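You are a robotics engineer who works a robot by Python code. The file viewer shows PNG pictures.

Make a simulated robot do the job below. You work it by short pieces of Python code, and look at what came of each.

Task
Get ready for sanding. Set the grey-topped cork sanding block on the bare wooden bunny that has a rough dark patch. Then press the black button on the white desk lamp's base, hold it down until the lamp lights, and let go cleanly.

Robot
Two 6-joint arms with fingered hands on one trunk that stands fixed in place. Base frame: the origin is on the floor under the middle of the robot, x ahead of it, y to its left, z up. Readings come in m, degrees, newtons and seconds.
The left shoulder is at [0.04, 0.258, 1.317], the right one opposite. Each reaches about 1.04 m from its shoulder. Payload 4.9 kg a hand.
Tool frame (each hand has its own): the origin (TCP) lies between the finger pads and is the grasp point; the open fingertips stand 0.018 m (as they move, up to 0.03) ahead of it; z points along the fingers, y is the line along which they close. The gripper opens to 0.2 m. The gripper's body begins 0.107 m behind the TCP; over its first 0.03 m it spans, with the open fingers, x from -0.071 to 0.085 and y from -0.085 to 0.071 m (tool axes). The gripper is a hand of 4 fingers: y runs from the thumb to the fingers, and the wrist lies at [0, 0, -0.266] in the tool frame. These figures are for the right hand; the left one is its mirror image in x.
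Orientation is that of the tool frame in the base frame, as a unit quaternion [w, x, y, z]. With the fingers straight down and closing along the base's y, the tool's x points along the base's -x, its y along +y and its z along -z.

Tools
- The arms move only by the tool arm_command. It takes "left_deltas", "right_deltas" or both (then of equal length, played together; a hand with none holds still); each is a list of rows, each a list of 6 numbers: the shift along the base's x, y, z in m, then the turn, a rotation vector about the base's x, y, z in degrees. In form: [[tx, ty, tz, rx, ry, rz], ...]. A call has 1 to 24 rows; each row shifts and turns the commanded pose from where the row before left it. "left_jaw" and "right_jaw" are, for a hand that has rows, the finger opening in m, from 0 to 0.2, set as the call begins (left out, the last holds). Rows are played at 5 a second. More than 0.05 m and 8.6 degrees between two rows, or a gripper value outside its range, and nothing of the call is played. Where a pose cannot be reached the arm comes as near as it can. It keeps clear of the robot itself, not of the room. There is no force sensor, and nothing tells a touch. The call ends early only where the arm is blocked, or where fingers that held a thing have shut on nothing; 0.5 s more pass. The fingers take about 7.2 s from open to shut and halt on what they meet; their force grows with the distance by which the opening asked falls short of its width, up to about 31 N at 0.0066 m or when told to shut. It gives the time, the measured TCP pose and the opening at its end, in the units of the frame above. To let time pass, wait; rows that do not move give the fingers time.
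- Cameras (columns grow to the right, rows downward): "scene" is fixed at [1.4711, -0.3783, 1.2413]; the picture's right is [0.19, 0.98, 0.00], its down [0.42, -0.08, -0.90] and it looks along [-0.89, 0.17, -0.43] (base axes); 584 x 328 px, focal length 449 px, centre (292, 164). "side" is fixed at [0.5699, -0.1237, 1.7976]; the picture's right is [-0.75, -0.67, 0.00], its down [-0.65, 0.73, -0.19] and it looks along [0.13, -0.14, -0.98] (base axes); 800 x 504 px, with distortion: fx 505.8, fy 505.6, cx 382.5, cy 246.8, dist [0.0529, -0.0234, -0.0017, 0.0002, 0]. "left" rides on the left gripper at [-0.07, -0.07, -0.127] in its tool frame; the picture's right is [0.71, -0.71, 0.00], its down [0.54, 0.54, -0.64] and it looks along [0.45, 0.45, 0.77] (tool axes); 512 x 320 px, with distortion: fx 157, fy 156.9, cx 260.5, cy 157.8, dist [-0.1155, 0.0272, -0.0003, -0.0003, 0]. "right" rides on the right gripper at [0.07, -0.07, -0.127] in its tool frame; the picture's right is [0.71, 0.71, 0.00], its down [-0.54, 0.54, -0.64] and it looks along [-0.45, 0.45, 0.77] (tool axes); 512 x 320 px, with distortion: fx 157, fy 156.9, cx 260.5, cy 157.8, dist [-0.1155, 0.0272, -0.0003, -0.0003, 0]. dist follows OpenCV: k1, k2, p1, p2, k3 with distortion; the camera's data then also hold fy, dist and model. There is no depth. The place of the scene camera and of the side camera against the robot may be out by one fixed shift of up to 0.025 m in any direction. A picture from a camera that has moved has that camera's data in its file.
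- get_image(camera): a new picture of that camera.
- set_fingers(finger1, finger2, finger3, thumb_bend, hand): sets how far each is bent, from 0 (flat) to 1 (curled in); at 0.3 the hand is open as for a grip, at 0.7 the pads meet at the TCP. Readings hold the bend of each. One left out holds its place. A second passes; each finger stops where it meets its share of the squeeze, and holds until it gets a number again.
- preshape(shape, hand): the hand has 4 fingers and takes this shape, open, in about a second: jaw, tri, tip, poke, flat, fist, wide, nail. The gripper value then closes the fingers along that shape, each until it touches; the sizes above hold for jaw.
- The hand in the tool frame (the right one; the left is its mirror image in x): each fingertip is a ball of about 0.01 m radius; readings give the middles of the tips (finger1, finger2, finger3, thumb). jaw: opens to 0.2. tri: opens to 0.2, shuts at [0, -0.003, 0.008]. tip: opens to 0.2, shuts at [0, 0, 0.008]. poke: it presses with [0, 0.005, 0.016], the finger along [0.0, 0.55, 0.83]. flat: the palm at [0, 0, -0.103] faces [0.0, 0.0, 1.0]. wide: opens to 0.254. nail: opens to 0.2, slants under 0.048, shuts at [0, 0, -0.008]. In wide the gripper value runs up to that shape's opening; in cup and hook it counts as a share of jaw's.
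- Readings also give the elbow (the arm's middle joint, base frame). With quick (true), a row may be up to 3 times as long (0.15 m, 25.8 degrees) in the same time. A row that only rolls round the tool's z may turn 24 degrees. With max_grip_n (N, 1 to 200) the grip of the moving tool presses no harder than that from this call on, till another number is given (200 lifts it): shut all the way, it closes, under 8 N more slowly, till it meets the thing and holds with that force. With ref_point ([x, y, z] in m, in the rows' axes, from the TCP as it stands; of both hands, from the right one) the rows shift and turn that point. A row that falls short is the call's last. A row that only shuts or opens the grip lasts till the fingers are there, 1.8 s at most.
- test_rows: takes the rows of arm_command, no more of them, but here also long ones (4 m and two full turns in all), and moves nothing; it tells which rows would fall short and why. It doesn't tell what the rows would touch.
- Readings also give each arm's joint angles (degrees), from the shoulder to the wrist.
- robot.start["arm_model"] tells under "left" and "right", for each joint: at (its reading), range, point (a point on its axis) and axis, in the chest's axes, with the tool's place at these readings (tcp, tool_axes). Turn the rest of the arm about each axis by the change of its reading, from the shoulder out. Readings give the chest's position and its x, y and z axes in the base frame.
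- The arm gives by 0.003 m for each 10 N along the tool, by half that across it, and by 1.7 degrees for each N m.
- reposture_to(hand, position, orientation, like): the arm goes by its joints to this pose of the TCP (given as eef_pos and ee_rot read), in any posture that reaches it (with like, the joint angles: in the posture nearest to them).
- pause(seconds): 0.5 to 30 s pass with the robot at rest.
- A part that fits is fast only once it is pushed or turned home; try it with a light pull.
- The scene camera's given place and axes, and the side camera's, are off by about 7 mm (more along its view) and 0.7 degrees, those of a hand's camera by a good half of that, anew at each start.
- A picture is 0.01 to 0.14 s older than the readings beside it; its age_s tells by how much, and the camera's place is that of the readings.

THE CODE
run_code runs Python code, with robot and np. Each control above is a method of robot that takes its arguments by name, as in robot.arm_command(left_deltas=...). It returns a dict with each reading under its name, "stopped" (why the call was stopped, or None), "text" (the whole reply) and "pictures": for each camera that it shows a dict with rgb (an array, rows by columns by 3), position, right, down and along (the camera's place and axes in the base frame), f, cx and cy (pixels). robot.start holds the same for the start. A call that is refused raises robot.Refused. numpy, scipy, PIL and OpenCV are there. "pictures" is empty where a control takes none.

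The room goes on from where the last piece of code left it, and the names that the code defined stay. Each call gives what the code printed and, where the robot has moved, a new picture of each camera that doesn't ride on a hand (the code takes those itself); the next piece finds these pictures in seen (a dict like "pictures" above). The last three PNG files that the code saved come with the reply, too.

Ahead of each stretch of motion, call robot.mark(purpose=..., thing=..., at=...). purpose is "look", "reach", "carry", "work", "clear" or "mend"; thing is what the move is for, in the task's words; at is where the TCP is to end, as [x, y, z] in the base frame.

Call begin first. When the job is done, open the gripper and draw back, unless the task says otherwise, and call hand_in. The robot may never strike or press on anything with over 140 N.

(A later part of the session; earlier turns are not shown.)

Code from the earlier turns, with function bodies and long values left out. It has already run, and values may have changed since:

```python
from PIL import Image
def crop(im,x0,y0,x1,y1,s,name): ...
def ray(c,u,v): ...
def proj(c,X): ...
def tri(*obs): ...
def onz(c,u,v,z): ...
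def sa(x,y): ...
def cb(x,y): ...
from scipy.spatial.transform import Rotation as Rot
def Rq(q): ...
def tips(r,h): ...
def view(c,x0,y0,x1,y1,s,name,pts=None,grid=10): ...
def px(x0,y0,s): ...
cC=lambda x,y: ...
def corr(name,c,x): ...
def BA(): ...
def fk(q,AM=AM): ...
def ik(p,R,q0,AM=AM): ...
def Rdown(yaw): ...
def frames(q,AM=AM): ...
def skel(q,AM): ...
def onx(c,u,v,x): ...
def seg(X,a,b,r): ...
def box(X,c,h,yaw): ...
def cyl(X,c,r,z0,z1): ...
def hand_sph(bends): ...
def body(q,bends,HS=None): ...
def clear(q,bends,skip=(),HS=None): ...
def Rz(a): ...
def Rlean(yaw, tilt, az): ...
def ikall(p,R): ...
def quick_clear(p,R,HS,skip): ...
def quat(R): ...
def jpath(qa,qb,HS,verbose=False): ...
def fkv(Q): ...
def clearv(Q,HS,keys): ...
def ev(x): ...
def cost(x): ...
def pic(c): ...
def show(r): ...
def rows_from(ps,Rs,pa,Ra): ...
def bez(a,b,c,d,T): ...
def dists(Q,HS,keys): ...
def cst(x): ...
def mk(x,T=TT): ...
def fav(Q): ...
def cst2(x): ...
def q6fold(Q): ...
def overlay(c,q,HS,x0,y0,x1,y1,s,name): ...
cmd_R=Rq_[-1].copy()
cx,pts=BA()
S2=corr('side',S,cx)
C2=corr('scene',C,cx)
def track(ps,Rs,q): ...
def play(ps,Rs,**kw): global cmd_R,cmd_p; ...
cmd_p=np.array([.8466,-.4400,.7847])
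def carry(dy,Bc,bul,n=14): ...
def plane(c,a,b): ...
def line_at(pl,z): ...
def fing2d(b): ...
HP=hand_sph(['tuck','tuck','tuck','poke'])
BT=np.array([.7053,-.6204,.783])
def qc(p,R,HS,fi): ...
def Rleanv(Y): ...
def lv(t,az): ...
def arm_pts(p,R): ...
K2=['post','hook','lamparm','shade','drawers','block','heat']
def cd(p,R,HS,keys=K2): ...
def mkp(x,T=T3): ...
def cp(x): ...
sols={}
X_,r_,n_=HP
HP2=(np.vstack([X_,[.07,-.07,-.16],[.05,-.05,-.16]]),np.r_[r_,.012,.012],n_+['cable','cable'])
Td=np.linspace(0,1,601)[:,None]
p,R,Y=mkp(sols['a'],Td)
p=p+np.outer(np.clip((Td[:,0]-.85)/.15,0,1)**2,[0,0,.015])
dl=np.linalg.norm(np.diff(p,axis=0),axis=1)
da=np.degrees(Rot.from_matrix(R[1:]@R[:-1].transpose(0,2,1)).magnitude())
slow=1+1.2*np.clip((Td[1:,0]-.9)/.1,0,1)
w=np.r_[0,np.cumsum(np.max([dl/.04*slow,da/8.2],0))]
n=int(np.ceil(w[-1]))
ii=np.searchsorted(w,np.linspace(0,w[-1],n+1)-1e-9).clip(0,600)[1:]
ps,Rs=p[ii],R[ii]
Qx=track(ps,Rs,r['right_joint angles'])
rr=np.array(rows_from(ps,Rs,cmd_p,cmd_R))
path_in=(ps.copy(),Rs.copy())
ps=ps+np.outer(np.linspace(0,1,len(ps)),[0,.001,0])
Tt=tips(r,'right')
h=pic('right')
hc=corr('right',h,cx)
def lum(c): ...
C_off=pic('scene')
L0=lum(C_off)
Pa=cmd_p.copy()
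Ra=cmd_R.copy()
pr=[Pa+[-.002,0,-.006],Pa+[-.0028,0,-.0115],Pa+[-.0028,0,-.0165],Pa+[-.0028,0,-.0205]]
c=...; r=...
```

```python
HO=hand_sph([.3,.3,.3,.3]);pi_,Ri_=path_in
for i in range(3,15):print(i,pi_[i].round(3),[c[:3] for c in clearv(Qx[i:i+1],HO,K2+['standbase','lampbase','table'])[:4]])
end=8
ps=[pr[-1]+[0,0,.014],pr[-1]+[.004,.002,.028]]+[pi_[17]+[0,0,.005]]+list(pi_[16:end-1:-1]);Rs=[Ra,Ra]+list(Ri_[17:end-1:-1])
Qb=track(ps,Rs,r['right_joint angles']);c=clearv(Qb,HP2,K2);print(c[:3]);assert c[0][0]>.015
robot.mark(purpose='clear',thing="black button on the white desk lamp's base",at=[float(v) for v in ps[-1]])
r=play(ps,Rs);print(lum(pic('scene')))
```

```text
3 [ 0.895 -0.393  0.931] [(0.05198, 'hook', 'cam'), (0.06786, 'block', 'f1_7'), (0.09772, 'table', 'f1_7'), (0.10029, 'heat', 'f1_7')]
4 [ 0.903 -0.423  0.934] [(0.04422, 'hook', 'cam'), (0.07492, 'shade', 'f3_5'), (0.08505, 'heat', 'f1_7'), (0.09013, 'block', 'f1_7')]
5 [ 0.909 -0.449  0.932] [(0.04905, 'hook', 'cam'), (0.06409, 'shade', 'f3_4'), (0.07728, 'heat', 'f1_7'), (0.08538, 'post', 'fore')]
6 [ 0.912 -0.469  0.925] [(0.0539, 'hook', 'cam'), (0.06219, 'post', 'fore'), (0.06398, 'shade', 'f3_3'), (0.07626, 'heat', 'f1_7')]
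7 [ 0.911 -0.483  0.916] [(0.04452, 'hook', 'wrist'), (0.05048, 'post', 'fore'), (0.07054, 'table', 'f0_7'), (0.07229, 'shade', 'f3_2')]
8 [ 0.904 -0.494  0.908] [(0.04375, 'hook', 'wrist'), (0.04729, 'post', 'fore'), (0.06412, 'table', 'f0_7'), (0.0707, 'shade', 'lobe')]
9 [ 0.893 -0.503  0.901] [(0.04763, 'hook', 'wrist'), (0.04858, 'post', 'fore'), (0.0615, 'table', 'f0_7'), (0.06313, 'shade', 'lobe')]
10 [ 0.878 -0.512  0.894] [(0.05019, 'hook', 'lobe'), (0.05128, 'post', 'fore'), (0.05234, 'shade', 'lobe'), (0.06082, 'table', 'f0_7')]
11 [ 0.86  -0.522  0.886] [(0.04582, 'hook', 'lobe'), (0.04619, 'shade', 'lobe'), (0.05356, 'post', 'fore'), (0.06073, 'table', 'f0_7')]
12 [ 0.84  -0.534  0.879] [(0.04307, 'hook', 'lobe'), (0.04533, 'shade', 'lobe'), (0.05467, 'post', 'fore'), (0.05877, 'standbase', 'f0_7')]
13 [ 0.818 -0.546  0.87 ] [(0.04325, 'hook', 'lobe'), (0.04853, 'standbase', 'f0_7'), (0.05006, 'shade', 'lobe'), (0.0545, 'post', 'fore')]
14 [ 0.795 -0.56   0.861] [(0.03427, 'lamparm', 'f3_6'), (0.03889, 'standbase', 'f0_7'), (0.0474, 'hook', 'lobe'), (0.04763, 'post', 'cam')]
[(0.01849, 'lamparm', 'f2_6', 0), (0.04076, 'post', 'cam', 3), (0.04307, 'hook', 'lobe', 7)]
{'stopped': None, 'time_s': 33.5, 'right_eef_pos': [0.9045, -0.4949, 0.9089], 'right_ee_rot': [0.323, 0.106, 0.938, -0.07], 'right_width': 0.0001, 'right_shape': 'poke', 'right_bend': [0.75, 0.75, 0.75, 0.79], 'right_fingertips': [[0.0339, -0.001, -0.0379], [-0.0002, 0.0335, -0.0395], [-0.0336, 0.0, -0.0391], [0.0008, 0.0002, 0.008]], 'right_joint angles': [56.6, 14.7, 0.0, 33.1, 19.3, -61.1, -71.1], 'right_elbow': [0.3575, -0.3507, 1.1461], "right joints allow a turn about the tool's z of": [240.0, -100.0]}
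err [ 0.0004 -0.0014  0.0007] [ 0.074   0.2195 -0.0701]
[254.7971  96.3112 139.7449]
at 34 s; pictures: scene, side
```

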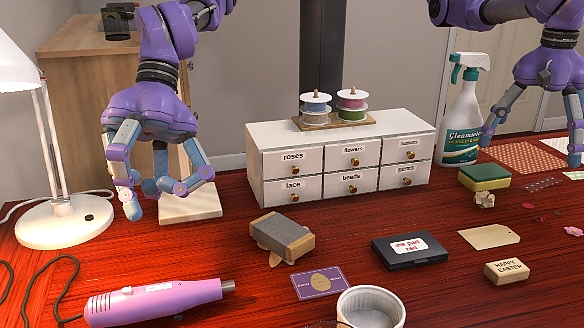

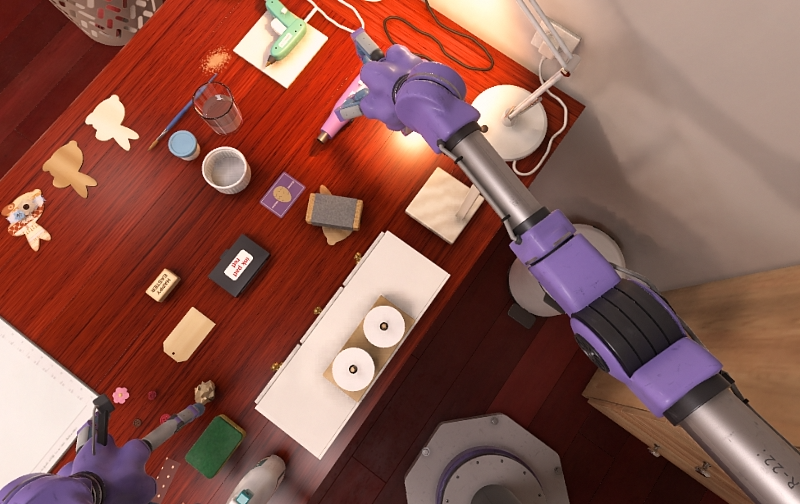

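```python
r=robot.preshape(shape='jaw',hand='right');show(r)
r=robot.pause(seconds=1.0);show(r)
c=pic('scene');s=pic('side');print(lum(c))
Image.fromarray(np.hstack([view(S2,280,160,400,270,6,None),view(s,280,160,400,270,6,None)])).save('a.png')
Image.fromarray(np.vstack([view(C2,0,0,584,328,2,None,grid=0),view(c,0,0,584,328,2,None,grid=0)])).save('b.png')
print('block centre',onz(S2,334,210,.791))
```

```text
{'stopped': None, 'time_s': 34.4, 'right_eef_pos': [0.9044, -0.4947, 0.9087], 'right_ee_rot': [0.324, 0.108, 0.937, -0.069], 'right_width': 0.1873, 'right_shape': 'jaw', 'right_bend': [0.33, 0.33, 0.33, 0.32], 'right_fingertips': [[0.1029, -0.0002, 0.0087], [-0.0005, 0.1031, 0.0093], [-0.1026, -0.0006, 0.0098], [-0.0001, -0.1064, 0.0101]], 'right_joint angles': [56.5, 14.7, 0.0, 33.2, 19.4, -61.1, -70.9], 'right_elbow': [0.3575, -0.3507, 1.1461]}
{'stopped': None, 'time_s': 35.7, 'right_eef_pos': [0.9043, -0.4947, 0.9086], 'right_ee_rot': [0.324, 0.108, 0.937, -0.069], 'right_width': 0.1987, 'right_shape': 'jaw', 'right_bend': [0.3, 0.3, 0.3, 0.29], 'right_fingertips': [[0.1104, 0.0003, 0.008], [-0.0003, 0.1106, 0.0083], [-0.1094, 0.0001, 0.0074], [-0.0004, -0.1098, 0.0084]], 'right_joint angles': [56.5, 14.7, 0.0, 33.2, 19.4, -61.0, -70.9], 'right_elbow': [0.3575, -0.3507, 1.1461]}
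[254.8659  96.2484 139.7436]
block centre [ 0.8208 -0.2769  0.791 ]
at 36 s; pictures: scene, side, a.png, b.png
```

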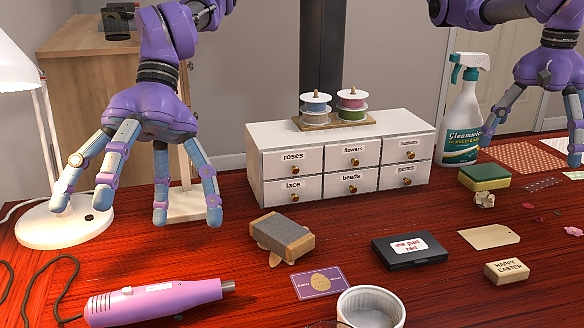

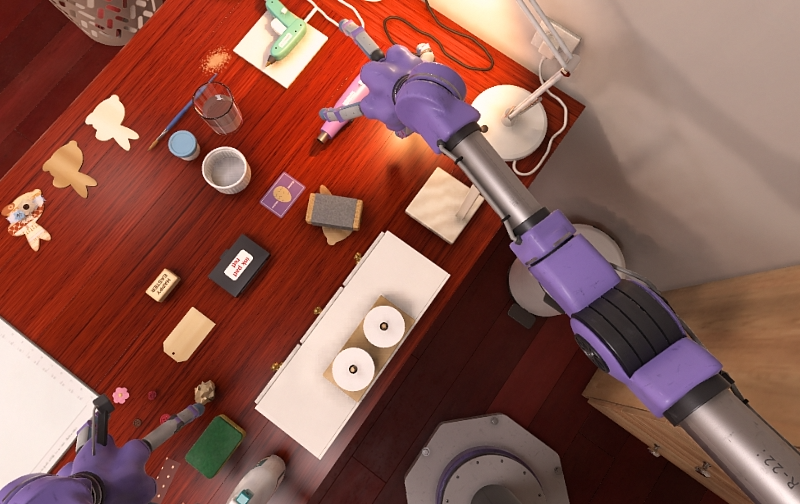

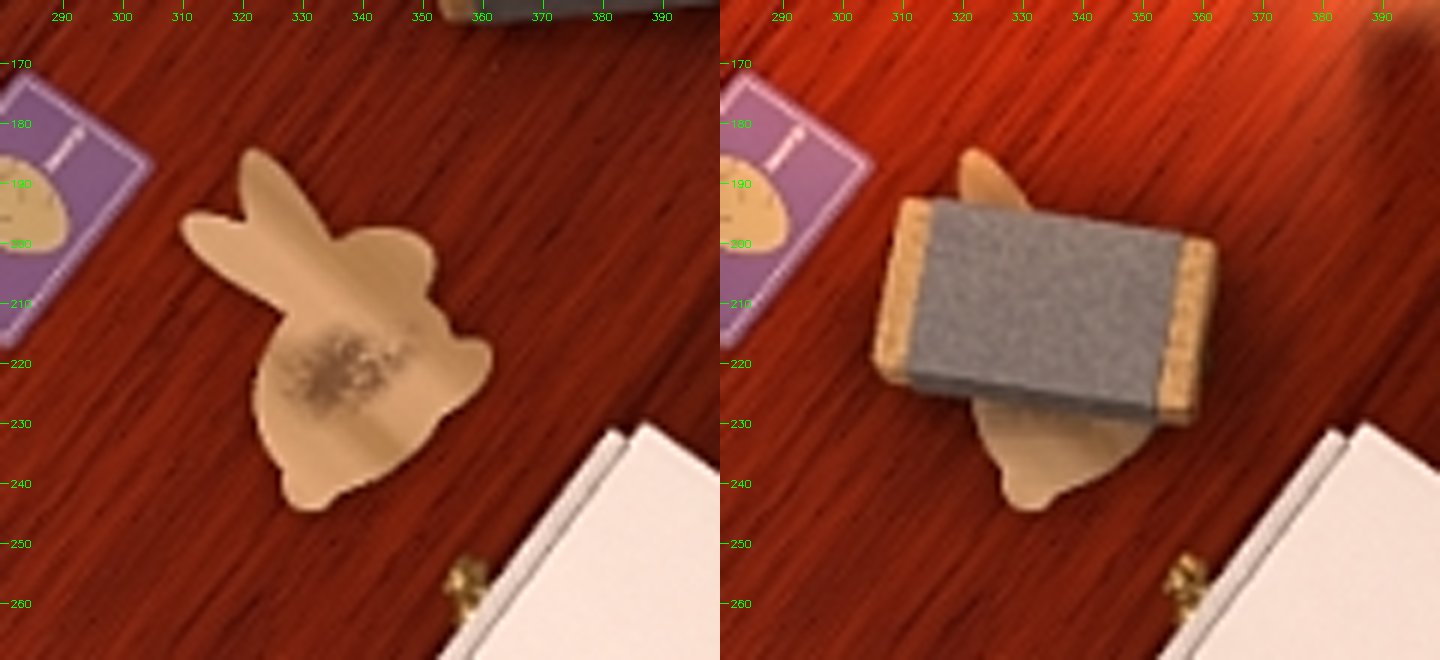

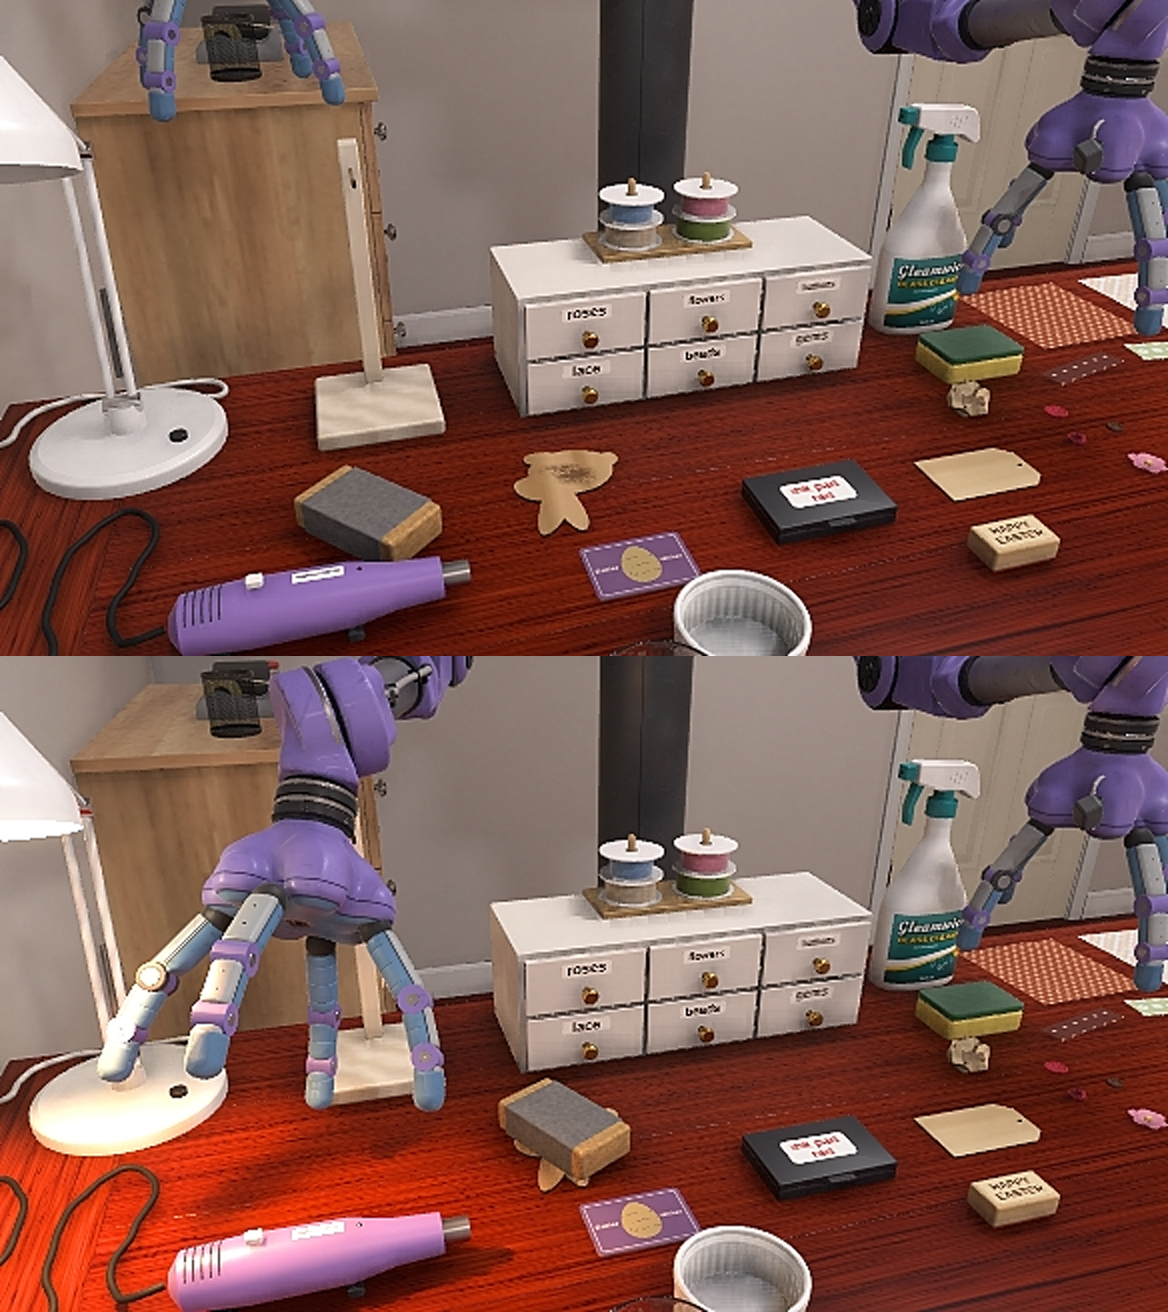

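Request:
hand_in()

```text
Handed in.
```

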